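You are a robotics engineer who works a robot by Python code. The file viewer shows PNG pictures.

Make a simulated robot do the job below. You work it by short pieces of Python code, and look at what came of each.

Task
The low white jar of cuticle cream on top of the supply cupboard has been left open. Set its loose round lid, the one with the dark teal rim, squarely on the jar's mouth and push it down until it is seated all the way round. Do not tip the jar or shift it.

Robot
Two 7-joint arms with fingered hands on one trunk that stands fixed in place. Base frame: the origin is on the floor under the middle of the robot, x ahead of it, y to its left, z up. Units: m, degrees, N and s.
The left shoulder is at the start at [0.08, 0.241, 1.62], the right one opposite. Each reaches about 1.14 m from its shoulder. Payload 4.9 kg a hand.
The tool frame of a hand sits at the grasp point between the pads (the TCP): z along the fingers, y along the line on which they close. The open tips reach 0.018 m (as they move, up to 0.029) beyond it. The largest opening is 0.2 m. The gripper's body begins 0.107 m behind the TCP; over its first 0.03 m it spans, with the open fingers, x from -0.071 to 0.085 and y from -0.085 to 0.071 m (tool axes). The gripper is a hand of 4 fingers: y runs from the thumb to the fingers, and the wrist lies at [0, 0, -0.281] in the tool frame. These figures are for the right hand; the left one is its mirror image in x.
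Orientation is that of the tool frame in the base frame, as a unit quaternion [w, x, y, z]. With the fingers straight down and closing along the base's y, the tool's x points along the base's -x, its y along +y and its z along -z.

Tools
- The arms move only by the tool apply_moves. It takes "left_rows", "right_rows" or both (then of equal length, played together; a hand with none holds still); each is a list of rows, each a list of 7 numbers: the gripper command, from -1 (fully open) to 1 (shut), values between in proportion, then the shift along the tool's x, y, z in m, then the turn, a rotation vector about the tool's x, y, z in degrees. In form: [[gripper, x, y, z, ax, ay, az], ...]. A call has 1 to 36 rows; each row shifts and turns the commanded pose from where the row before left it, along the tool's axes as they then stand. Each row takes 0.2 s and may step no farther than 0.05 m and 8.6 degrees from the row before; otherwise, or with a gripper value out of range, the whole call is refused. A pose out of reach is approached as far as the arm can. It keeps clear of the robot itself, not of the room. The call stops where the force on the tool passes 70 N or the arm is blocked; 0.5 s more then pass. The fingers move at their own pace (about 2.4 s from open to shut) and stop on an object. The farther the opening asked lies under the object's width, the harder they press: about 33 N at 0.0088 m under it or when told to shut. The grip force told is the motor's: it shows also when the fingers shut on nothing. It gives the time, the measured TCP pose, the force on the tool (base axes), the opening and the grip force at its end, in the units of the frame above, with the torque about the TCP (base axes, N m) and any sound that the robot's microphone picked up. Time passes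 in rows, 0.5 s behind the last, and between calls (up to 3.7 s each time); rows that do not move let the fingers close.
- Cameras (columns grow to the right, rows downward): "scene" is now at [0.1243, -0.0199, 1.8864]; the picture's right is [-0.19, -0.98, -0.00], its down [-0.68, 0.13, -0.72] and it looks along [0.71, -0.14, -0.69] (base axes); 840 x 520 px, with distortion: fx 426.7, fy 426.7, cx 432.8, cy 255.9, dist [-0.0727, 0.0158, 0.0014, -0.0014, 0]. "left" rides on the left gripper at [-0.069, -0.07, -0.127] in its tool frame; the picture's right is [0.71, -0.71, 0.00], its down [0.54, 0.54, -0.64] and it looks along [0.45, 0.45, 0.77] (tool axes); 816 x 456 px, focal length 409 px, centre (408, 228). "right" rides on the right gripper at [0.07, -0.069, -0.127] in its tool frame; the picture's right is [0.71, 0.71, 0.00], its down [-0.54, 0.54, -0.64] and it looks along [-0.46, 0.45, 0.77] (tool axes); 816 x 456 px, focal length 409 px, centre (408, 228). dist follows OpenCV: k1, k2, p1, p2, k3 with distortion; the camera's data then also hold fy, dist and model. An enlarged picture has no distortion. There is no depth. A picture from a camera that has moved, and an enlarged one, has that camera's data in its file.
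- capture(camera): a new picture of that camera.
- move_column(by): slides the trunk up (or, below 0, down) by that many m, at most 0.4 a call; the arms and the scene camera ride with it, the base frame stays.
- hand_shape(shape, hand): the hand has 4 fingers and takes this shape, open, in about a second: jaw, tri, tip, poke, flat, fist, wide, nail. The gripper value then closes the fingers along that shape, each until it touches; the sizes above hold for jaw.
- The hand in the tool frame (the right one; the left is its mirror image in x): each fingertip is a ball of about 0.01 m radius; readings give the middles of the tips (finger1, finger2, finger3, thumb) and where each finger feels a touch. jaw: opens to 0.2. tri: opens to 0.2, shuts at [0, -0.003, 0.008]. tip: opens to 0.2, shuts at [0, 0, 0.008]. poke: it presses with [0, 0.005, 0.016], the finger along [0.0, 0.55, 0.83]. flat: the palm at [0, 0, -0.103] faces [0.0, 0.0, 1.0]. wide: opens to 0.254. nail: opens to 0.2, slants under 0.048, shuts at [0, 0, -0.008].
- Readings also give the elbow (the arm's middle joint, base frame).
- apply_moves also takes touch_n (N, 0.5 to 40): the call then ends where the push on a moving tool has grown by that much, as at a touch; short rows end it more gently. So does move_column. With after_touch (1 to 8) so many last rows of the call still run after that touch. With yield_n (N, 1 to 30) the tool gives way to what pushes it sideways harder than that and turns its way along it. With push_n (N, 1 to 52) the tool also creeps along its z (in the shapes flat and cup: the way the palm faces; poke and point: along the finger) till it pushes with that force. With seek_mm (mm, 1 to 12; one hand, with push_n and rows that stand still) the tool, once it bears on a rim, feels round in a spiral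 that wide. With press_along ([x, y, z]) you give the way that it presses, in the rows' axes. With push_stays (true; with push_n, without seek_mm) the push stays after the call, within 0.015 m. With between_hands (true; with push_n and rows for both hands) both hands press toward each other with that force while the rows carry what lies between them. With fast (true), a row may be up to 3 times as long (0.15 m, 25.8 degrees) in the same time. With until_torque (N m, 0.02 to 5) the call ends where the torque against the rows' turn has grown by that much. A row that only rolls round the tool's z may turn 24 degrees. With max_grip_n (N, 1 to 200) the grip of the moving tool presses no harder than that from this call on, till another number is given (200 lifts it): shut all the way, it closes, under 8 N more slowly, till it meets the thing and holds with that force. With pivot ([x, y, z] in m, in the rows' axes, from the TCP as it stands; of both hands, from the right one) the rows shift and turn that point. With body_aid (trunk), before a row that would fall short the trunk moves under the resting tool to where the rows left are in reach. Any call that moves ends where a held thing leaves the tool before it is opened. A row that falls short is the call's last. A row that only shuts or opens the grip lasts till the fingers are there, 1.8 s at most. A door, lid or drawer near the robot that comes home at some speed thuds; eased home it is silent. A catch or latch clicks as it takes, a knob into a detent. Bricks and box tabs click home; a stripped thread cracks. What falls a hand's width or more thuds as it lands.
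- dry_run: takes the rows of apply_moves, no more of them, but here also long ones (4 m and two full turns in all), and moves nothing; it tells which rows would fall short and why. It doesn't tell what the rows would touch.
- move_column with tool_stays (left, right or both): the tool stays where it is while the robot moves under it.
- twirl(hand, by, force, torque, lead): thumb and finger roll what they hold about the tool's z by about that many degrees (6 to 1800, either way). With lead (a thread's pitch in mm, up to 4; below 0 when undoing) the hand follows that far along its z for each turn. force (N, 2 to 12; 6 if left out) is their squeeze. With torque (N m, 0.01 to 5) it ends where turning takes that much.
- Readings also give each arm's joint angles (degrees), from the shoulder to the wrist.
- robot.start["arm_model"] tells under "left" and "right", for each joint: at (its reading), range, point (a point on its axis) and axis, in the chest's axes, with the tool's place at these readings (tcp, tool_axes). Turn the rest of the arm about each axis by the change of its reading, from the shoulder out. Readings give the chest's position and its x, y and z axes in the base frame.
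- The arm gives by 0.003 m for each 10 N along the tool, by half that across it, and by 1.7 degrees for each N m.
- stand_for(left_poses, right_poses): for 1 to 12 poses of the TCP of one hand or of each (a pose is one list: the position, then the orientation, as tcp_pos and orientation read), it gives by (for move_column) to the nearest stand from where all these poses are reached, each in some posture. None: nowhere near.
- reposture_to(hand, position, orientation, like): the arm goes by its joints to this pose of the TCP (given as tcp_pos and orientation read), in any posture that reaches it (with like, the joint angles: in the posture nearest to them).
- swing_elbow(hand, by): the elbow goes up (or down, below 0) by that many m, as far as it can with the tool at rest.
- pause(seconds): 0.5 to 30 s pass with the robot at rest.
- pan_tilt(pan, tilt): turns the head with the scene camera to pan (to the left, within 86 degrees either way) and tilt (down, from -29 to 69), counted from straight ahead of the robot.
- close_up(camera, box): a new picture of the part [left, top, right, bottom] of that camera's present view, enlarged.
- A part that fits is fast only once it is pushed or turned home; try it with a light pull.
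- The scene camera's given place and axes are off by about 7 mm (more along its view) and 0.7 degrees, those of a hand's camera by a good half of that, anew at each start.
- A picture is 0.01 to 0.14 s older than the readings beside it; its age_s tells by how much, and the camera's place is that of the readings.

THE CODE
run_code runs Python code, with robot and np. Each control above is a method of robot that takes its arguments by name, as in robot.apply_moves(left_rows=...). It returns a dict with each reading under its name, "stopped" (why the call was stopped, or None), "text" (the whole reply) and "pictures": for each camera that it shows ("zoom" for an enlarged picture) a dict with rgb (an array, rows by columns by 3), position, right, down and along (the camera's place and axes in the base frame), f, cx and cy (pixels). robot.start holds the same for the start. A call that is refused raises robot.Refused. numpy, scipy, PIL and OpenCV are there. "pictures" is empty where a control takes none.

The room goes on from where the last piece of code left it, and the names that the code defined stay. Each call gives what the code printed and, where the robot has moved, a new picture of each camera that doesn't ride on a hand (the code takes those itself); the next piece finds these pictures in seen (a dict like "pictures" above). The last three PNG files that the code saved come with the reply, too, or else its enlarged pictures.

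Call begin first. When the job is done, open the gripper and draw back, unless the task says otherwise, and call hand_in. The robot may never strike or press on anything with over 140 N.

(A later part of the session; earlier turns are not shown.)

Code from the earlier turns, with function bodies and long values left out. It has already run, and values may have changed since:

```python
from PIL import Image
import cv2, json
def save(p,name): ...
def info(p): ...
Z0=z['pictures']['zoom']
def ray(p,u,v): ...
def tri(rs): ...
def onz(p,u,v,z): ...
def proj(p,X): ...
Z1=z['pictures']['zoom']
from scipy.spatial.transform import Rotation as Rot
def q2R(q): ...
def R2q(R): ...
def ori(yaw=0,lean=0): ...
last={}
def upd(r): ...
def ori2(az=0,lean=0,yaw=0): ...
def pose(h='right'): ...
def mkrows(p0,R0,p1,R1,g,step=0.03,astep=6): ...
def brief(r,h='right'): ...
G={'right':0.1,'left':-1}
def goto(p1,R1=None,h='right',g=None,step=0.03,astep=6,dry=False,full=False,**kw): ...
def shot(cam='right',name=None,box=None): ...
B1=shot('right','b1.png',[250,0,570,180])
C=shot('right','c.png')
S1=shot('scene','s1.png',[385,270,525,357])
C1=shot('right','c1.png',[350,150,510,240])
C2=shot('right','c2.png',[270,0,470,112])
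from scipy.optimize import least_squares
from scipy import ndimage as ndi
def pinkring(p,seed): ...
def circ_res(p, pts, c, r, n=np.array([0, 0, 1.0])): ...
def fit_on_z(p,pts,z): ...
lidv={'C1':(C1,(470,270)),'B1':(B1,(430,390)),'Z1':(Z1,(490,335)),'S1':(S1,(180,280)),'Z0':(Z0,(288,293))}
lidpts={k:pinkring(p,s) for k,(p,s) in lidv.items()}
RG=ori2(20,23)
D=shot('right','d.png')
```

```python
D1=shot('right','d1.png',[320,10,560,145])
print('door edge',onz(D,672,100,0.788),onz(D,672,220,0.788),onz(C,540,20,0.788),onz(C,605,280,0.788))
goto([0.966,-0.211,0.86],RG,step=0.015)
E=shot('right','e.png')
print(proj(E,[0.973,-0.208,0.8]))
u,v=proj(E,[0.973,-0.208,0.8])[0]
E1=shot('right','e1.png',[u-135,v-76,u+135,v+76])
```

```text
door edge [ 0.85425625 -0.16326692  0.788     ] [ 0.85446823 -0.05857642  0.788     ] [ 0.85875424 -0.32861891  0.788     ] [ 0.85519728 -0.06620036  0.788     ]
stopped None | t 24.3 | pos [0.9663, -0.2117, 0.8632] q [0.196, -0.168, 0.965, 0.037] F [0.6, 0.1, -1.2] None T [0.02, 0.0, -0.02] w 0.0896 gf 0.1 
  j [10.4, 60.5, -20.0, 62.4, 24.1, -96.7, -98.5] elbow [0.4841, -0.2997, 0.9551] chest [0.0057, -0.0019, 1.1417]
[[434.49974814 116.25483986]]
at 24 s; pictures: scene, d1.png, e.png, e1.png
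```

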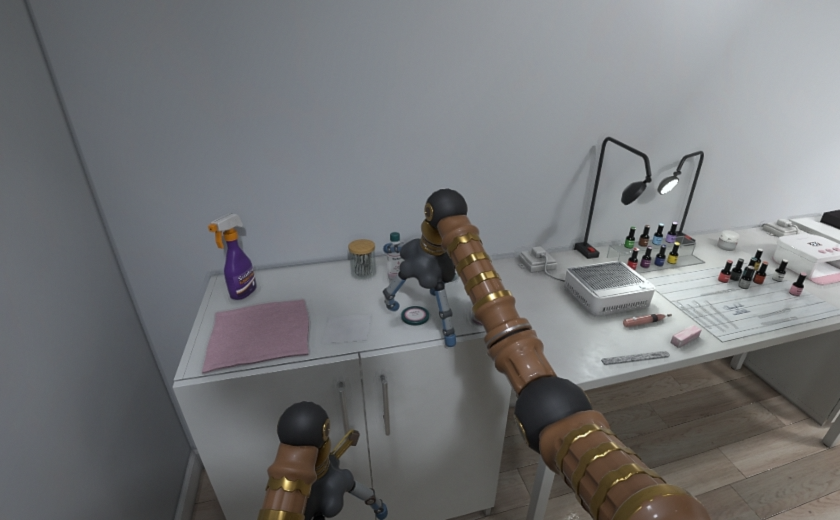

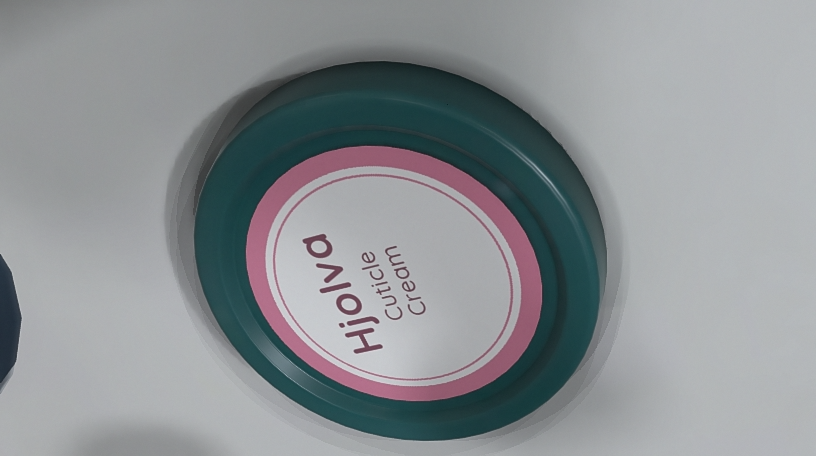

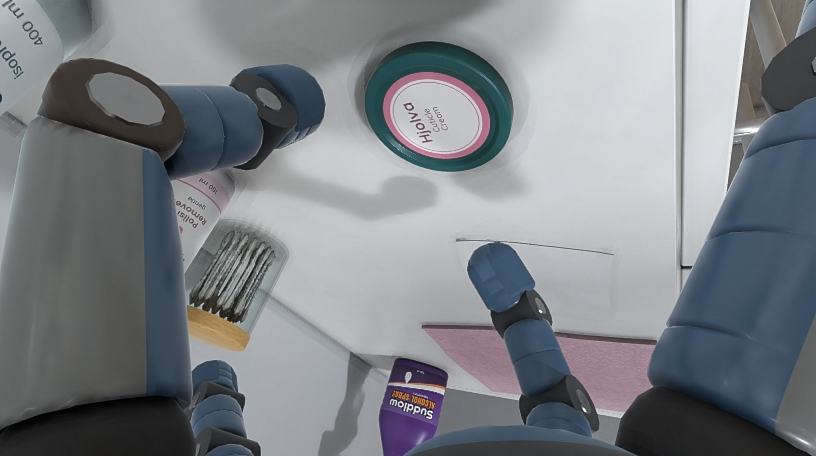

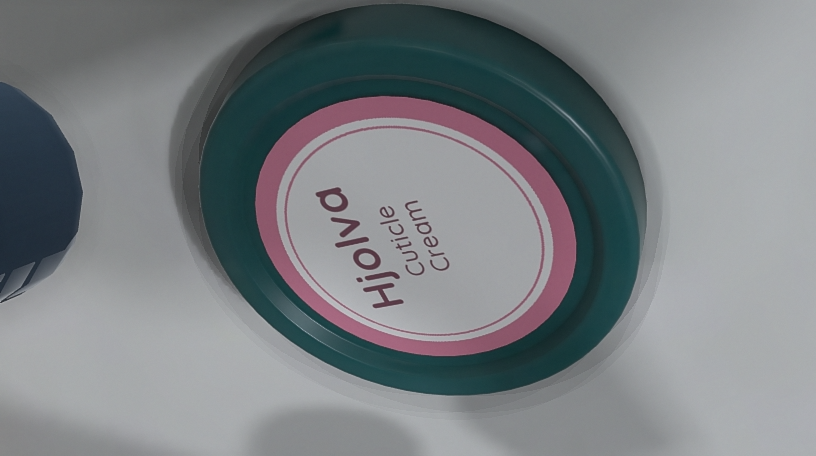

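```python
lidv.update({'D1':(D1,(470,270)),'E1':(E1,(490,250))})
for k in ['D1','E1']: lidpts[k]=pinkring(*lidv[k])
for z in [0.795,0.80,0.805]:
    for k in ['B1','C1','D1','E1']:
        x,e=fit_on_z(lidv[k][0],lidpts[k],z);print(z,k,x.round(4),round(e,5),len(lidpts[k]))
# finger geometry in tool frame
def toolcam(p):
    R=q2R(p['q']);q=dict(p)
    q['position']=R.inv().apply(np.array(p['position'])-p['tcp'])
    for k in ['right','down','along']:q[k]=R.inv().apply(np.array(p[k]))
    return q
Et=toolcam(E);print(info(Et))
print('tips proj',proj(Et,np.array(last['right_fingertips'])))
for nm,(u,v) in dict(th_dist=(268,97),th_mid=(125,97),f2_dist=(540,309),f2_mid=(587,405)).items():
    o,d=ray(Et,u,v);print(nm,(o+d*(0.012-o[0])/d[0]).round(4))
for az in [0,10]:
  for lean in [8,10,12,14,16]:
    print(az,lean,end=' ');goto([0.973-0.008*np.sin(np.radians(lean)),-0.208,0.806],ori2(az,lean),dry=True)
```

```text
0.795 B1 [ 0.9792 -0.2038  0.0268] 0.00015 339
0.795 C1 [ 0.9764 -0.2014  0.0268] 0.0001 728
0.795 D1 [ 0.975  -0.2043  0.0271] 8e-05 785
0.795 E1 [ 0.9766 -0.2024  0.0278] 8e-05 827
0.8 B1 [ 0.9749 -0.2077  0.0263] 0.00015 339
0.8 C1 [ 0.9726 -0.207   0.0261] 0.0001 728
0.8 D1 [ 0.9723 -0.2075  0.0264] 8e-05 785
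0.8 E1 [ 0.9736 -0.206   0.0269] 8e-05 827
0.805 B1 [ 0.9707 -0.2115  0.0258] 0.00015 339
0.805 C1 [ 0.9687 -0.2126  0.0255] 0.0001 728
0.805 D1 [ 0.9695 -0.2106  0.0258] 8e-05 785
0.805 E1 [ 0.9706 -0.2096  0.026 ] 7e-05 827
{'position': [0.07, -0.0698, -0.1268], 'right': [0.7077, 0.7066, -0.0002], 'down': [-0.5406, 0.541, -0.6443], 'along': [-0.4552, 0.456, 0.7648], 'f': 408.9, 'cx': 408.0, 'cy': 228.0, 'age_s': 0.03, 'tcp': [0.9663, -0.2117, 0.8632], 'q': [0.196, -0.168, 0.965, 0.037]}
tips proj [[ 907.56382904 -146.41706795]
 [ 488.23657647  267.15605502]
 [ 212.97260801  381.69817427]
 [ 296.21290895  111.1225979 ]]
th_dist [ 0.012  -0.0653 -0.0193]
th_mid [ 0.012  -0.0853 -0.0537]
f2_dist [ 0.012   0.0677 -0.0161]
f2_mid [ 0.012   0.083  -0.0525]
0 8 every row is in reach
right fingertips at the last pose, as now bent (base frame): [[0.826, -0.208, 0.797], [0.974, -0.153, 0.797], [1.115, -0.207, 0.838], [0.974, -0.262, 0.797]]
0 10 every row is in reach
right fingertips at the last pose, as now bent (base frame): [[0.826, -0.208, 0.792], [0.974, -0.153, 0.797], [1.114, -0.207, 0.843], [0.974, -0.262, 0.797]]
0 12 every row is in reach
right fingertips at the last pose, as now bent (base frame): [[0.827, -0.208, 0.787], [0.974, -0.153, 0.797], [1.112, -0.207, 0.848], [0.974, -0.262, 0.797]]
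0 14 every row is in reach
right fingertips at the last pose, as now bent (base frame): [[0.827, -0.208, 0.782], [0.974, -0.153, 0.797], [1.11, -0.207, 0.853], [0.974, -0.262, 0.797]]
0 16 every row is in reach
right fingertips at the last pose, as now bent (base frame): [[0.828, -0.208, 0.777], [0.974, -0.153, 0.797], [1.108, -0.207, 0.858], [0.974, -0.262, 0.797]]
10 8 every row is in reach
right fingertips at the last pose, as now bent (base frame): [[0.829, -0.233, 0.797], [0.964, -0.153, 0.797], [1.113, -0.182, 0.838], [0.983, -0.261, 0.797]]
10 10 every row is in reach
right fingertips at the last pose, as now bent (base frame): [[0.829, -0.233, 0.792], [0.964, -0.153, 0.797], [1.112, -0.183, 0.843], [0.983, -0.261, 0.797]]
10 12 every row is in reach
right fingertips at the last pose, as now bent (base frame): [[0.829, -0.233, 0.787], [0.964, -0.153, 0.797], [1.11, -0.183, 0.848], [0.983, -0.26, 0.797]]
10 14 every row is in reach
right fingertips at the last pose, as now bent (base frame): [[0.829, -0.233, 0.782], [0.964, -0.153, 0.797], [1.108, -0.183, 0.853], [0.983, -0.261, 0.797]]
10 16 every row is in reach
right fingertips at the last pose, as now bent (base frame): [[0.83, -0.233, 0.777], [0.964, -0.153, 0.797], [1.106, -0.183, 0.858], [0.983, -0.26, 0.797]]
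at 24 s; pictures: scene
```

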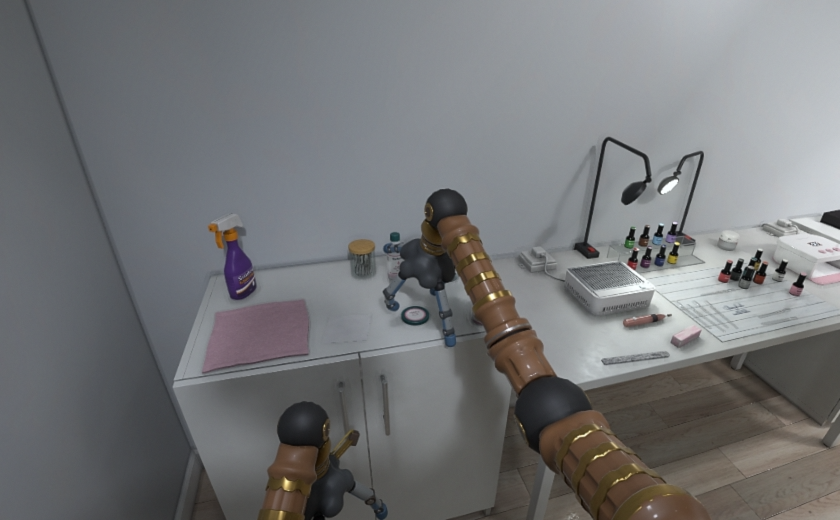

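```python
def circ(c,r,n=200,a0=0,a1=360):
    a=np.radians(np.linspace(a0,a1,n,endpoint=False));return np.c_[c[0]+r*np.cos(a),c[1]+r*np.sin(a),np.full(n,c[2])]
def overlay(p,curves,name,scale=1):
    im=np.ascontiguousarray(np.asarray(p['rgb']).astype(np.uint8)).copy()
    if scale!=1: im=cv2.resize(im,None,fx=scale,fy=scale,interpolation=cv2.INTER_CUBIC)
    cols=[(255,0,0),(0,255,0),(255,255,0),(0,128,255),(255,0,255)]
    for i,X in enumerate(curves):
        for u,v in (proj(p,X)+0.5)*scale-0.5:
            if abs(u)<5000 and abs(v)<5000: cv2.circle(im,(int(round(u)),int(round(v))),1,cols[i%5],-1)
    Image.fromarray(im).save(name);return im
jarman={'B1':(B1,np.array([[209,110],[220,70],[250,41],[295,31],[350,43],[400,74],[437,118],[452,170],[444,215],[415,247],[365,261],[310,250],[260,217],[225,170]],float)),
'Z1':(Z1,np.array([[262,240],[275,212],[310,194],[350,190],[400,200],[440,225],[453,256],[440,285],[405,303],[365,307],[315,296],[277,271]],float)),
'C2':(C2,np.array([[104,60],[118,140],[160,225],[230,305],[320,367],[400,397],[470,404],[550,388],[620,335],[656,265],[665,200],[648,110],[605,20]],float)),
'S1':(S1,np.array([[517,188],[535,163],[585,149],[640,161],[673,195],[660,220],[605,236],[550,226],[525,208]],float))}
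for z in [0.83,0.835,0.84,0.845]:
    for k,(p,pts) in jarman.items():
        x,e=fit_on_z(p,pts,z);print(z,k,x.round(4),round(e,5))
c=np.array([0.9712,-0.2088])
overlay(E1,[circ([*c,0.804],0.0262),circ([*c,0.803],0.0355),circ([*c,0.792],0.0355)],'o1.png')
overlay(C1,[circ([0.9695,-0.2115,0.804],0.0256),circ([0.9695,-0.2115,0.803],0.035),circ([0.9695,-0.2115,0.792],0.035)],'o2.png')
for lean in [0,2,4]:
    print(lean,end=' ');goto([0.917,-0.312,0.85],ori2(0,lean),dry=True)
```

```text
0.83 B1 [ 0.9256 -0.3078  0.034 ] 0.00033
0.83 Z1 [ 0.9228 -0.3032  0.0327] 0.00099
0.83 C2 [ 0.9311 -0.366   0.035 ] 0.00035
0.83 S1 [ 0.9461 -0.3796  0.0321] 0.00035
0.835 B1 [ 0.9219 -0.3099  0.0333] 0.00032
0.835 Z1 [ 0.9176 -0.3072  0.0322] 0.00097
0.835 C2 [ 0.9278 -0.368   0.034 ] 0.00034
0.835 S1 [ 0.9394 -0.3766  0.0319] 0.00034
0.84 B1 [ 0.9182 -0.312   0.0325] 0.00031
0.84 Z1 [ 0.9124 -0.3113  0.0318] 0.00096
0.84 C2 [ 0.9244 -0.37    0.033 ] 0.00033
0.84 S1 [ 0.9326 -0.3737  0.0316] 0.00034
0.845 B1 [ 0.9145 -0.3142  0.0318] 0.00031
0.845 Z1 [ 0.9072 -0.3154  0.0313] 0.00094
0.845 C2 [ 0.921 -0.372  0.032] 0.00032
0.845 S1 [ 0.9259 -0.3708  0.0313] 0.00034
0 every row is in reach
right fingertips at the last pose, as now bent (base frame): [[0.772, -0.312, 0.862], [0.918, -0.256, 0.841], [1.064, -0.311, 0.863], [0.918, -0.365, 0.842]]
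2 every row is in reach
right fingertips at the last pose, as now bent (base frame): [[0.772, -0.312, 0.857], [0.918, -0.256, 0.841], [1.063, -0.311, 0.868], [0.918, -0.365, 0.842]]
4 every row is in reach
right fingertips at the last pose, as now bent (base frame): [[0.772, -0.312, 0.852], [0.919, -0.256, 0.841], [1.063, -0.311, 0.873], [0.919, -0.365, 0.841]]
at 24 s; pictures: scene, o1.png, o2.png
```

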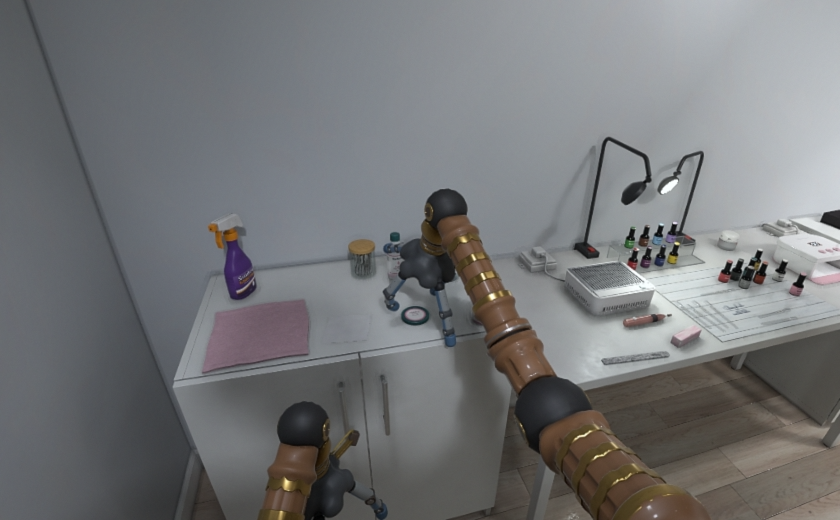

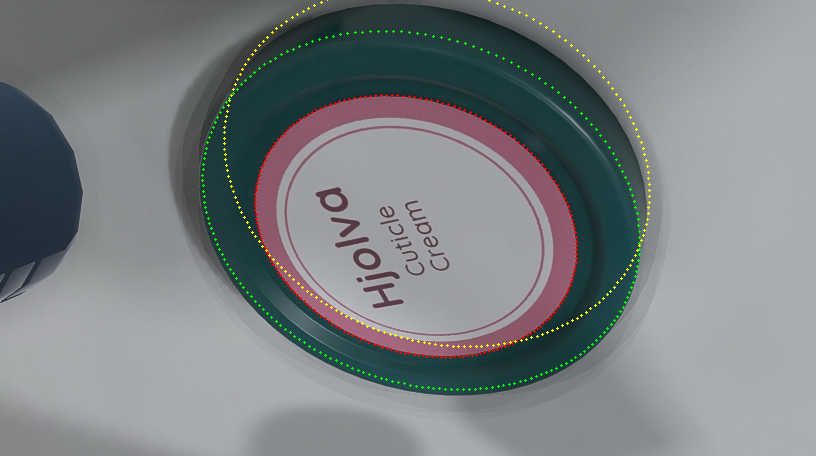

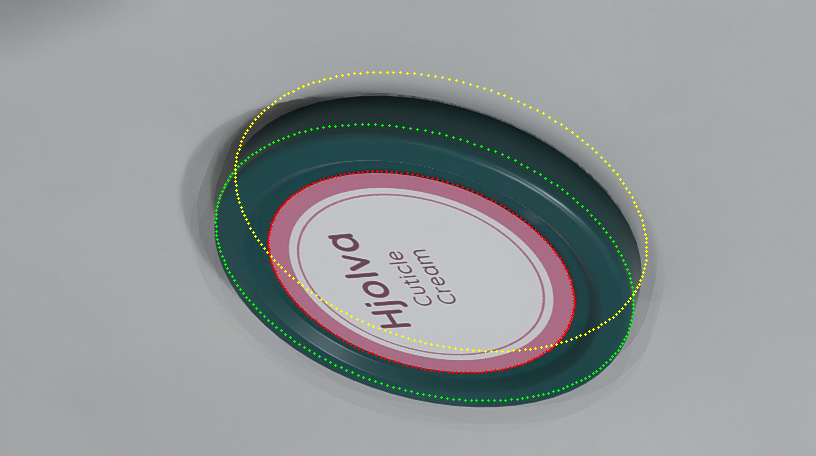

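```python
def goto(p1,R1=None,h='right',g=None,step=0.03,astep=6,dry=False,full=False,**kw):
    p0,R0=pose(h)
    if R1 is None:R1=R0
    if g is None:g=G[h]
    rows=mkrows(p0,R0,np.array(p1,float),R1,g,step,astep)
    if dry:
        r=robot.dry_run(**{h+'_rows':rows});print(r['text']);return r
    G[h]=g
    r=upd(robot.apply_moves(**{h+'_rows':rows},**kw))
    if full:print(r['text'])
    else:
        brief(r,h);extra(r)
    return r
KNOWN=('time_s','left_','right_','trunk travel','chest','head pan','right joints','left joints')
def extra(r):
    for l in r['text'].split('\n'):
        if l.strip() and not l.startswith(KNOWN):print('  >>',l)
goto([0.93,-0.23,0.95],ori2(15,20),step=0.02)
goto([0.85,-0.39,0.95],ori2(10,16),step=0.03)
F0=shot('right','f0.png')
S2=shot('scene','s2.png',[385,270,525,357])
```

```text
stopped None | t 25.8 | pos [0.9292, -0.2287, 0.95] q [0.174, -0.128, 0.976, 0.019] F [-0.5, 0.2, -0.6] None T [0.02, 0.01, -0.02] w 0.0896 gf 0.0 
  j [11.4, 64.1, -19.4, 69.8, 23.4, -109.7, -92.2] elbow [0.4924, -0.3118, 0.9808] chest [0.0056, -0.002, 1.1416]
stopped None | t 27.4 | pos [0.85, -0.3934, 0.9486] q [0.138, -0.089, 0.986, 0.015] F [0.5, 0.2, 0.1] None T [0.06, -0.03, 0.05] w 0.0896 gf 0.0 
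  j [32.6, 63.3, -31.7, 79.8, 39.0, -115.7, -88.9] elbow [0.4428, -0.4466, 0.968] chest [0.0061, -0.0028, 1.1391]
at 27 s; pictures: scene, f0.png, s2.png
```

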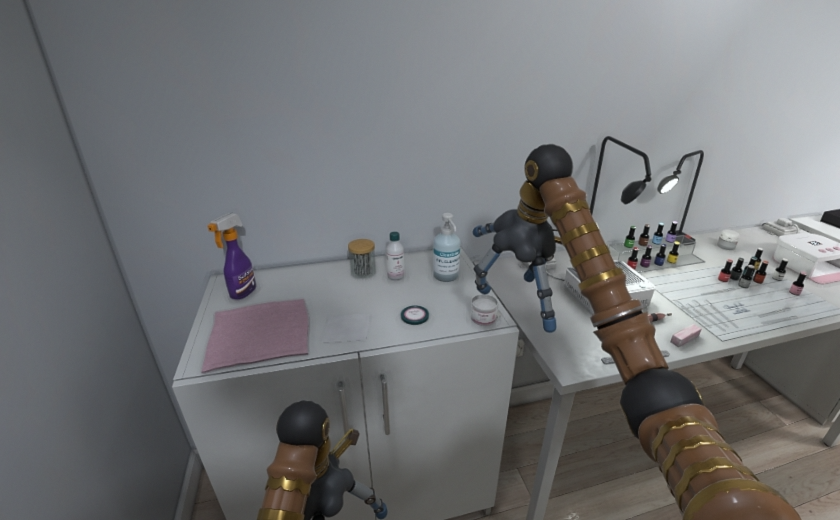

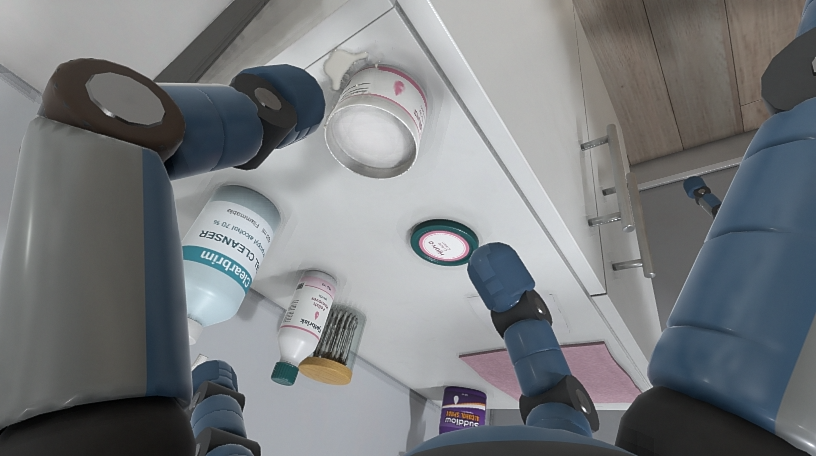

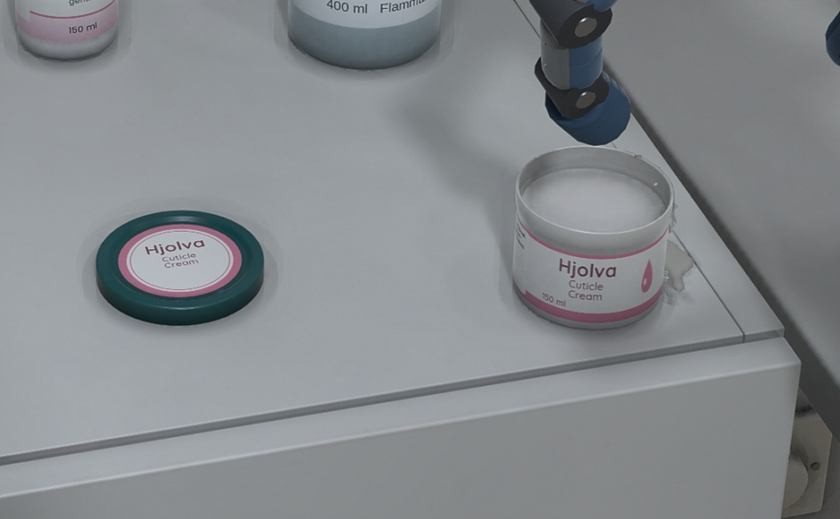

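```python
F1=shot('right','f1.png',[240,35,510,186])
r=upd(robot.move_column(by=0.04,tool_stays='right'));brief(r);extra(r)
goto([0.885,-0.395,0.915],ori2(0,12),step=0.015)
F2=shot('right','f2.png')
u,v=proj(F2,[0.922,-0.371,0.842])[0];print(u,v)
F3=shot('right','f3.png',[u-150,max(0,v-84),u+150,max(0,v-84)+168])
```

```text
stopped None | t 28.6 | pos [0.8512, -0.3908, 0.9483] q [0.137, -0.089, 0.986, 0.015] F [0.3, 0.3, 0.4] None T [0.0, -0.01, 0.01] w 0.0896 gf 0.1 
  j [33.4, 60.3, -33.3, 80.4, 38.1, -113.1, -89.4] elbow [0.432, -0.4453, 0.989] chest [0.0044, -0.0012, 1.1779]
stopped None | t 29.7 | pos [0.885, -0.3938, 0.9168] q [0.102, 0.001, 0.995, 0.0] F [-0.4, 0.1, 0.2] None T [-0.01, 0.02, 0.0] w 0.0896 gf 0.0 
  j [29.1, 63.2, -33.7, 68.6, 33.7, -110.0, -82.4] elbow [0.4525, -0.4222, 1.0068] chest [0.0049, -0.001, 1.1779]
409.34827765793744 173.6686994420415
at 30 s; pictures: scene, f1.png, f2.png, f3.png
```

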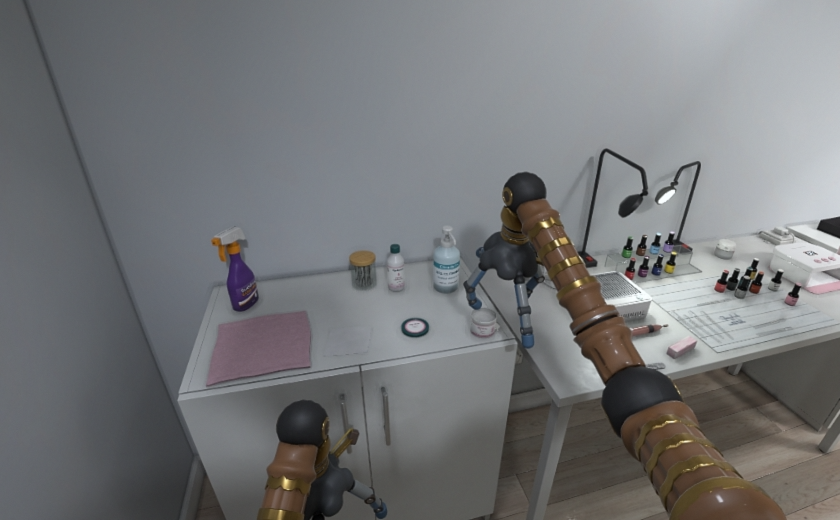

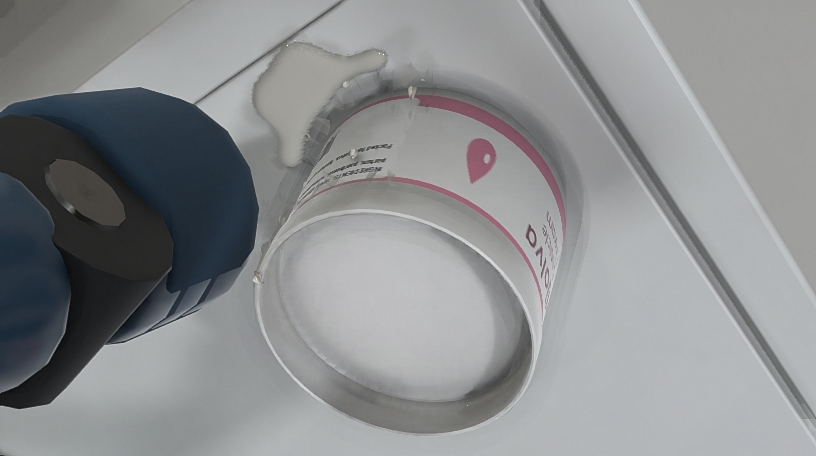

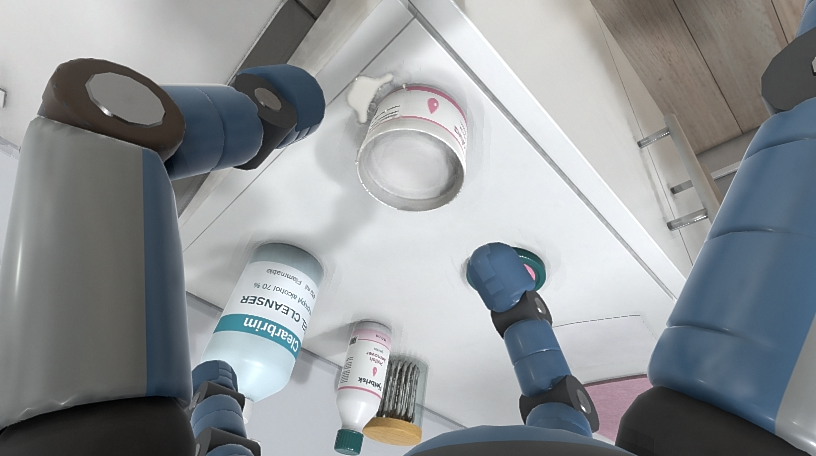

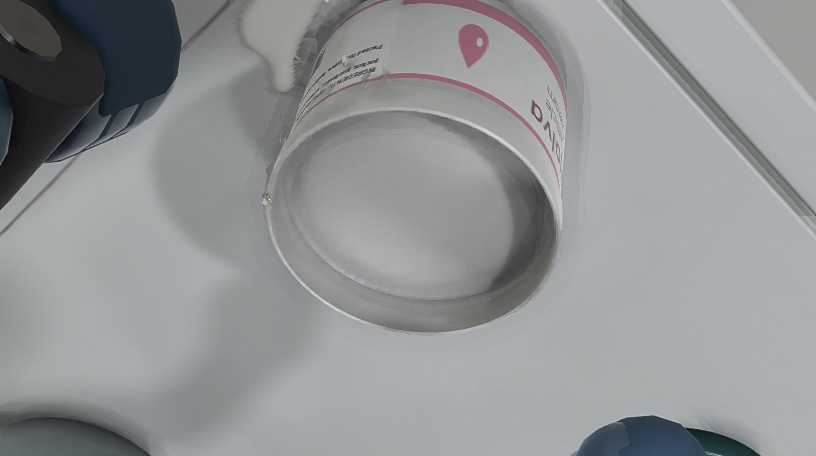

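```python
def ridge(p,c,r,half=0.002,n=120,a0=0,a1=360,sig=1.2,minc=2.0):
    im=np.asarray(p['rgb']).astype(float).mean(2)
    R=cv2.GaussianBlur(im,(0,0),sig)-cv2.GaussianBlur(im,(0,0),sig*3)
    out=[]
    for a in np.radians(np.linspace(a0,a1,n,endpoint=False)):
        rr=r+np.linspace(-half,half,61)
        uv=proj(p,np.c_[c[0]+rr*np.cos(a),c[1]+rr*np.sin(a),np.full(61,c[2])])
        if uv.min()<2 or uv[:,0].max()>im.shape[1]-3 or uv[:,1].max()>im.shape[0]-3: continue
        s=ndi.map_coordinates(R,[uv[:,1],uv[:,0]],order=1);i=s.argmax()
        if s[i]>minc and 0<i<60: out.append(uv[i])
    return np.array(out)
jarman['F1']=(F1,np.array([[255,290],[275,240],[320,216],[370,211],[430,224],[490,260],[528,310],[533,365],[505,412],[440,434],[370,424],[300,382],[265,335]],float))
jarman['F3']=(F3,np.array([[269,210],[285,155],[340,117],[400,109],[470,124],[530,165],[557,225],[540,285],[490,322],[430,333],[360,320],[295,275]],float))
jarpts={}
for k in ['F1','F3','C2','B1']:
    p,pts=jarman[k]
    x,e=fit_on_z(p,pts,0.843)
    for it in range(2):
        pts=ridge(p,[x[0],x[1],0.843],x[2],half=0.0015)
        x,e=fit_on_z(p,pts,0.843)
    jarpts[k]=pts;print(k,x.round(4),round(e,5),len(pts))
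def corr(p,x):
    # x: rotvec(3), translation(3) in the tool frame
    ax=np.array([p['right'],p['down'],p['along']],float)  # rows
    q=dict(p);Rc=ax.T
    Rn=Rc@Rot.from_rotvec(x[:3]).as_matrix()
    q['right'],q['down'],q['along']=Rn.T
    q['position']=np.array(p['position'])+Rc@x[3:6]
    return q
def ba(x):
    res=[]
    for k in ['Z1','B1','C1','D1','E1']:
        pts=lidpts[k][::8];w=(0.4 if k=='Z1' else 1)/np.sqrt(len(pts))*3
        res.append(circ_res(corr(lidv[k][0],x),pts,x[6:9],x[9])/0.0005*w)
    for k in ['F1','F3','C2']:
        pts=jarpts[k];w=3/np.sqrt(len(pts))
        res.append(circ_res(corr(jarman[k][0],x),pts,x[10:13],x[13])/0.0005*w)
    pts=jarpts['B1'];res.append(circ_res(corr(B1,x),pts,np.array([x[14],x[15],x[12]]),x[13])/0.0005*3/np.sqrt(len(pts)))
    res.append(x[:3]/np.radians(0.3));res.append(x[3:6]/0.0025)
    return np.concatenate(res)
s=least_squares(ba,np.r_[np.zeros(6),0.971,-0.209,0.803,0.026,0.922,-0.371,0.843,0.032,0.916,-0.313],x_scale=0.001)
X=s.x;sd=np.sqrt(np.diag(np.linalg.inv(s.jac.T@s.jac)))
print('rot',np.degrees(X[:3]).round(2),'t',X[3:6].round(4),'lid',X[6:10].round(4),'jar',X[10:14].round(4),'old',X[14:].round(4),s.cost);print(sd.round(4))
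Ec=toolcam(corr(E,X));print(proj(Ec,np.array([[-0.0005,0.054,0.0079],[0,-0.0547,0.0087],[-0.1463,0,-0.0132]])))
```

```text
F1 [ 0.9221 -0.3714  0.0318] 0.00026 119
F3 [ 0.9213 -0.3706  0.0319] 0.0003 120
C2 [ 0.9224 -0.3716  0.0322] 0.00029 80
B1 [ 0.9162 -0.3133  0.032 ] 0.00023 118
rot [-0.49  0.2   0.56] t [-0.0049  0.0027 -0.0055] lid [ 0.9714 -0.2116  0.8114  0.0261] jar [ 0.9189 -0.3761  0.856   0.0311] old [ 0.9119 -0.3175] 37.833335641989216
[0.0011 0.0014 0.0025 0.0012 0.0014 0.0016 0.0008 0.0013 0.0019 0.0001
 0.0022 0.0017 0.0034 0.0004 0.0023 0.0017]
[[495.00695308 256.00343354]
 [311.1824977  103.38683763]
 [226.77191709 370.8250143 ]]
at 30 s; pictures: none, as the robot has not moved
```

```python
RG=ori2(0,12)
goto([0.93,-0.28,0.915],RG,step=0.025)
goto([0.9695,-0.208,0.88],RG,step=0.02)
goto([0.9695,-0.208,0.84],RG,step=0.01)
H=shot('right','h.png')
u,v=proj(H,[0.9715,-0.208,0.803])[0];print(u,v)
H1=shot('right','h1.png',[u-170,max(0,v-95),u+170,max(0,v-95)+190])
uu,vv=proj(H1,[0.9715+0.012,-0.208+0.008,0.803])[0]
pts=pinkring(H1,(int(uu),int(vv)))
for z in [0.8,0.803,0.806]:print(z,fit_on_z(H1,pts,z))
S3=shot('scene','s3.png',[355,270,495,357])
```

```text
stopped None | t 31.2 | pos [0.9295, -0.2823, 0.9145] q [0.106, 0.0, 0.994, -0.003] F [-0.8, 0.4, 0.1] None T [0.01, 0.0, 0.0] w 0.0896 gf 0.0 
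  j [18.6, 66.6, -34.2, 60.3, 32.0, -105.6, -76.5] elbow [0.4877, -0.3537, 1.0329] chest [0.0057, 0.0008, 1.1784]
stopped None | t 32.7 | pos [0.9683, -0.2088, 0.8792] q [0.104, 0.0, 0.995, 0.003] F [0.4, -0.6, 0.4] None T [0.02, -0.01, 0.01] w 0.0896 gf 0.1 
  j [9.7, 70.5, -34.2, 45.1, 31.1, -96.5, -75.5] elbow [0.5097, -0.2894, 1.0611] chest [0.0058, 0.0009, 1.1784]
stopped None | t 34.1 | pos [0.9719, -0.2079, 0.8391] q [0.105, 0.0, 0.994, -0.001] F [-0.5, 0.1, -0.3] None T [0.05, 0.01, -0.05] w 0.0896 gf 0.0 
  j [9.3, 68.5, -34.7, 43.3, 30.0, -93.0, -75.9] elbow [0.5078, -0.29, 1.0492] chest [0.0057, 0.0008, 1.1784]
418.89637033315984 155.31863729474196
0.8 (array([ 0.97344211, -0.20814154,  0.02670394]), np.float64(0.00011235831295217566))
0.803 (array([ 0.97148564, -0.20952984,  0.02616554]), np.float64(0.00011009289308823463))
0.806 (array([ 0.96952917, -0.21091814,  0.02562714]), np.float64(0.00010782748462821604))
at 34 s; pictures: scene, h.png, h1.png, s3.png
```

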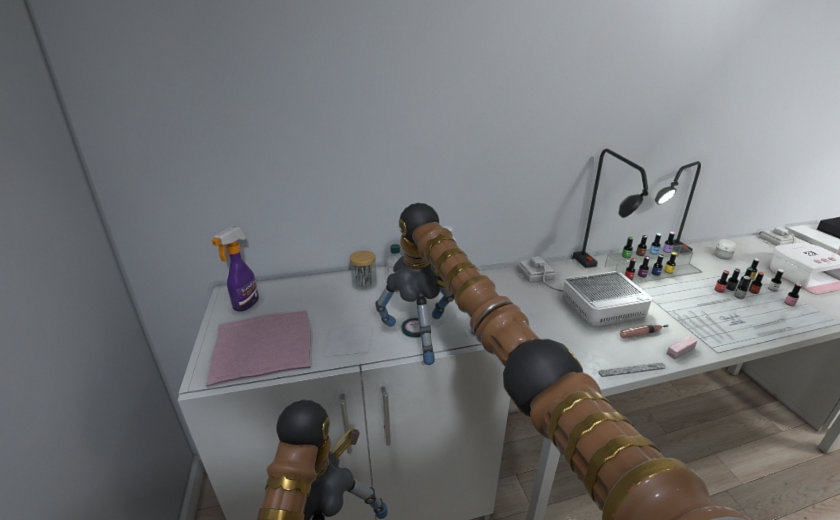

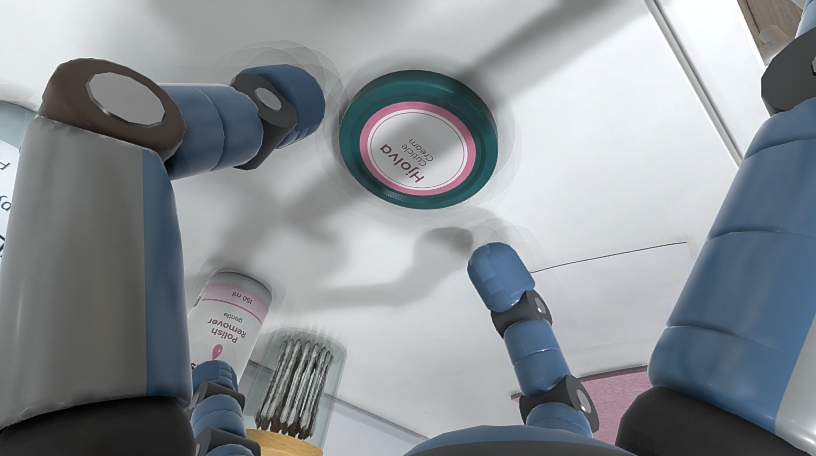

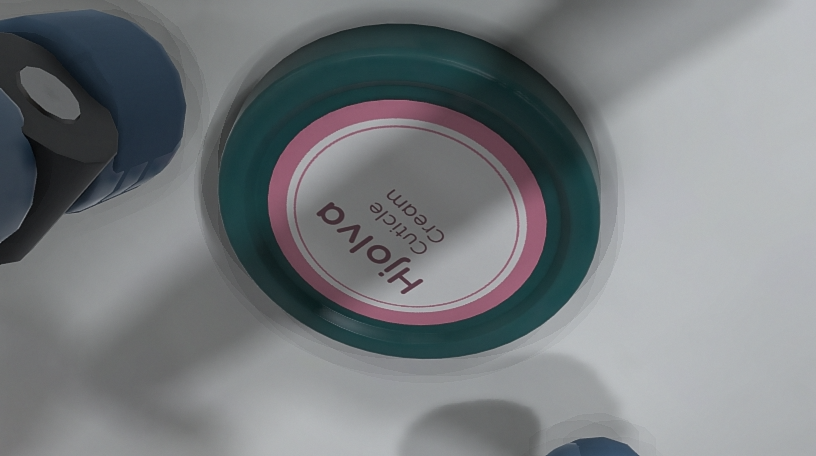

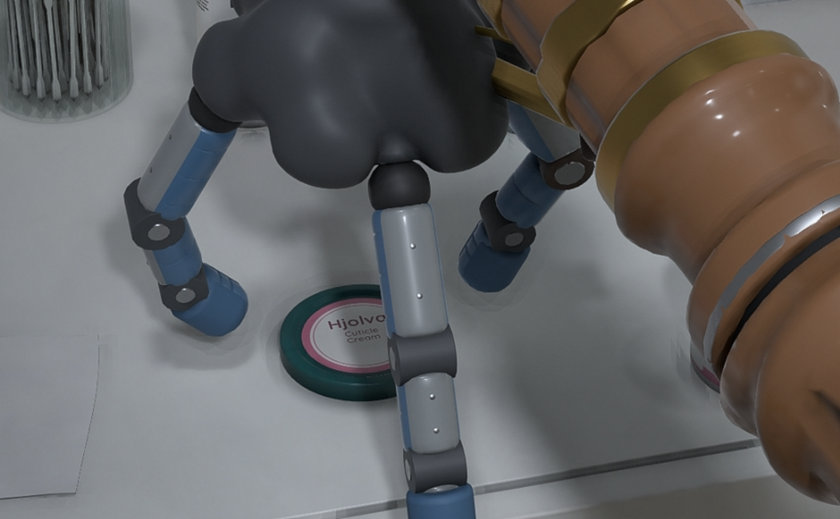

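```python
r=upd(robot.pause(seconds=0.6));brief(r)
goto([0.970,-0.209,0.800],RG,step=0.003,touch_n=2.5,full=True)
I=shot('right','i.png')
S3=shot('scene','s3.png',[355,280,495,367])
```

```text
stopped None | t 34.7 | pos [0.972, -0.2077, 0.8391] q [0.105, 0.0, 0.994, -0.002] F [0.7, -0.3, 0.9] [0.21, -0.25, -0.3] T [-0.05, 0.0, -0.01] w 0.0896 gf 0.1 
  j [9.2, 68.5, -34.8, 43.2, 29.9, -93.0, -75.9] elbow [0.5059, -0.2881, 1.0499] chest [0.0058, 0.0009, 1.1784]
time_s: 37.1
left_tcp_pos: [0.6364, 0.0498, 0.6212]
left_orientation: [-0.001, 0.0, 1.0, 0.001]
left_contact_force: [0.1, -0.1, -0.6]
left_wrist_torque: [-0.01, 0.01, 0.01]
left_gripper_width: 0.1999
left_finger_force: 0.1
left_shape: jaw
left_fingertips: [[-0.1102, -0.0002, 0.0073], [-0.0004, 0.1094, 0.0084], [0.1098, 0.0, 0.0078], [0.0007, -0.1098, 0.0079]]
left_joint angles: [-16.4, 19.9, -3.3, 94.7, 1.1, -114.4, 109.9]
left_elbow: [0.2624, 0.1853, 0.7704]
right_tcp_pos: [0.9701, -0.2057, 0.8207]
right_orientation: [0.105, 0.0, 0.994, -0.001]
right_contact_force: [-0.9, 0.2, 0.6]
right_wrist_torque: [0.02, 0.0, -0.01]
right_gripper_width: 0.09
right_finger_force: 0.1
right_shape: tip
right_fingertips: [[0.1464, -0.0002, -0.0123], [0.0006, 0.0544, 0.0078], [-0.1463, 0.0002, -0.0132], [0.0, -0.0545, 0.0077]]
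right_touch: [-, [0.0062, 0.0541, 0.0187], -, -]
right_joint angles: [9.2, 67.3, -34.8, 43.0, 29.6, -91.6, -76.0]
right_elbow: [0.5039, -0.2866, 1.0373]
right joints allow a turn about the tool's z of: [270.0, -100.0]
trunk travel left (down, up): [-0.196, 0.644]
chest position: [0.0057, 0.0009, 1.1784]
chest axes: [[1.0, 0.0, -0.0053], [0.0, 1.0, 0.0006], [0.0053, -0.0006, 1.0]]
head pan, tilt: [-15.0, 28.0]
stopped in row 9 (right hand): the force on the tool changed by as much as was asked; the commanded pose now lies on the row's line, as far along as the tool got
at 37 s; pictures: scene, i.png, s3.png
```

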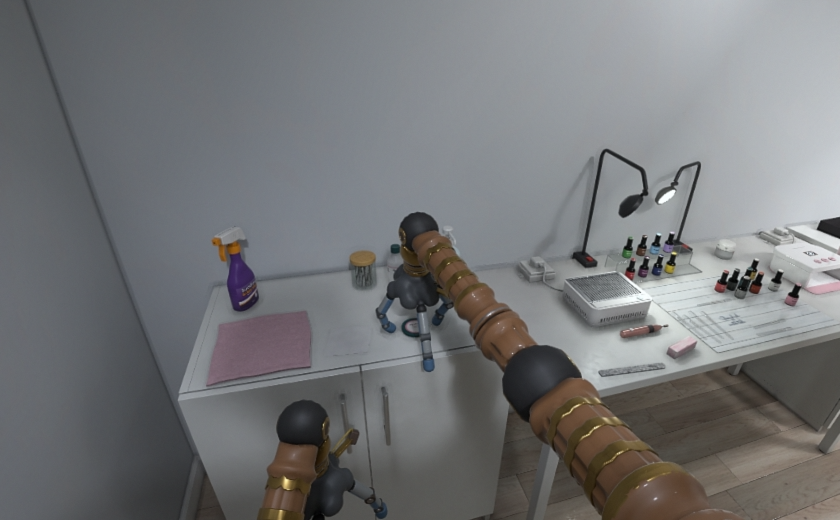

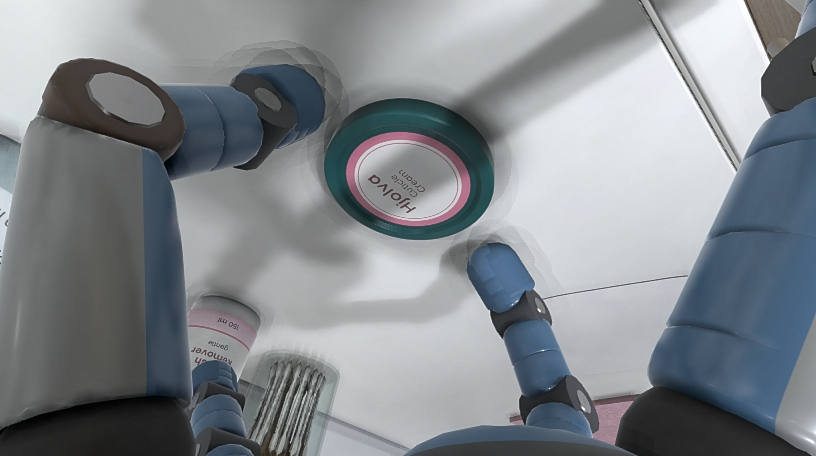

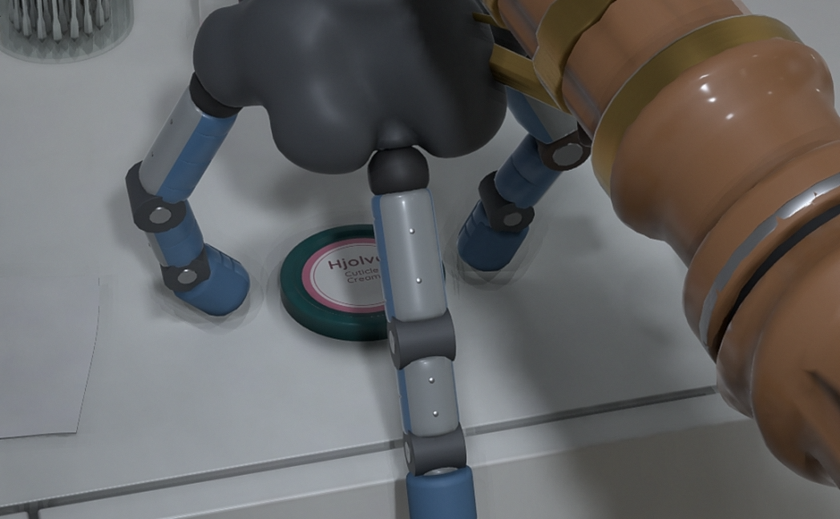

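```python
r=upd(robot.pause(seconds=0.6));brief(r)
I1=shot('right','i1.png',[240,70,580,260])
def ringof(p,c):
    uu,vv=proj(p,np.array(c)+[0.012,0.008,0])[0]
    return pinkring(p,(int(uu),int(vv)))
lidv['H1']=(H1,None);lidpts['H1']=ringof(H1,[0.9715,-0.208,0.803])
lidv['I1']=(I1,None);lidpts['I1']=ringof(I1,[0.9715,-0.208,0.803])
LK=['Z1','B1','C1','D1','E1','H1','I1']
def ba(x,zl=0.8098):
    res=[]
    for k in LK:
        pts=lidpts[k][::8];w=(0.4 if k=='Z1' else 1)/np.sqrt(len(pts))*2
        res.append(circ_res(corr(lidv[k][0],x),pts,x[6:9],x[9])/0.0005*w)
    for k in ['F1','F3','C2']:
        pts=jarpts[k];w=1.5/np.sqrt(len(pts))
        res.append(circ_res(corr(jarman[k][0],x),pts,x[10:13],x[13])/0.0005*w)
    res.append(x[:3]/np.radians(0.3));res.append(x[3:6]/0.0025);res.append([(x[8]-zl)/0.001])
    return np.concatenate(res)
s=least_squares(ba,X[:14],x_scale=0.001)
X=s.x;sd=np.sqrt(np.diag(np.linalg.inv(s.jac.T@s.jac)))
print('rot',np.degrees(X[:3]).round(2),'t',X[3:6].round(4),'lid',X[6:10].round(4),'jar',X[10:14].round(4),s.cost);print(sd.round(4))
for k in LK:print(k,fit_on_z(corr(lidv[k][0],X),lidpts[k],X[8])[0].round(4))
for k in ['F1','F3','C2']:print(k,fit_on_z(corr(jarman[k][0],X),jarpts[k],X[12])[0].round(4))
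p,R=pose();tips=p+R.apply(np.array(last['right_fingertips']));print(tips.round(4))
Ic=corr(I1,X);c=fit_on_z(Ic,lidpts['I1'],X[8])[0]
overlay(Ic,[circ([c[0],c[1],X[8]],c[2]),circ([c[0],c[1],X[8]-0.0005],0.0355),circ([c[0],c[1],0.801],0.0355),tips],'o1.png')
overlay(corr(I,X),[tips,circ(tips[1],0.01,30),circ(tips[3],0.01,30)],'o2.png',scale=1.5)
```

```text
stopped None | t 37.7 | pos [0.9699, -0.2057, 0.821] q [0.105, 0.0, 0.994, -0.001] F [-0.4, -0.9, 2.5] [0.24, -0.06, 0.8] T [0.08, 0.02, 0.04] w 0.0893 gf 0.0 
  j [9.2, 67.3, -34.8, 43.0, 29.6, -91.7, -76.0] elbow [0.5039, -0.2866, 1.0373] chest [0.0056, 0.0009, 1.1784]
rot [-0.37  0.03  0.43] t [-0.0019  0.0013 -0.0059] lid [ 0.9693 -0.2123  0.8095  0.0261] jar [ 0.9144 -0.3776  0.8572  0.0305] 22.161066164447025
[0.0011 0.0015 0.003  0.0009 0.0009 0.0012 0.0007 0.001  0.0009 0.0001
 0.0036 0.0026 0.0049 0.0008]
Z1 [ 0.9688 -0.2123  0.026 ]
B1 [ 0.9702 -0.212   0.026 ]
C1 [ 0.9688 -0.2128  0.0259]
D1 [ 0.9685 -0.2124  0.026 ]
E1 [ 0.9696 -0.2117  0.0263]
H1 [ 0.9697 -0.2121  0.0261]
I1 [ 0.969  -0.2128  0.0261]
F1 [ 0.9143 -0.378   0.0306]
F3 [ 0.9142 -0.377   0.0306]
C2 [ 0.9147 -0.3778  0.0303]
[[ 0.8242 -0.2059  0.8024]
 [ 0.971  -0.1513  0.8131]
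 [ 1.1102 -0.2054  0.8645]
 [ 0.9715 -0.2602  0.8136]]
at 38 s; pictures: scene, i1.png, o1.png, o2.png
```

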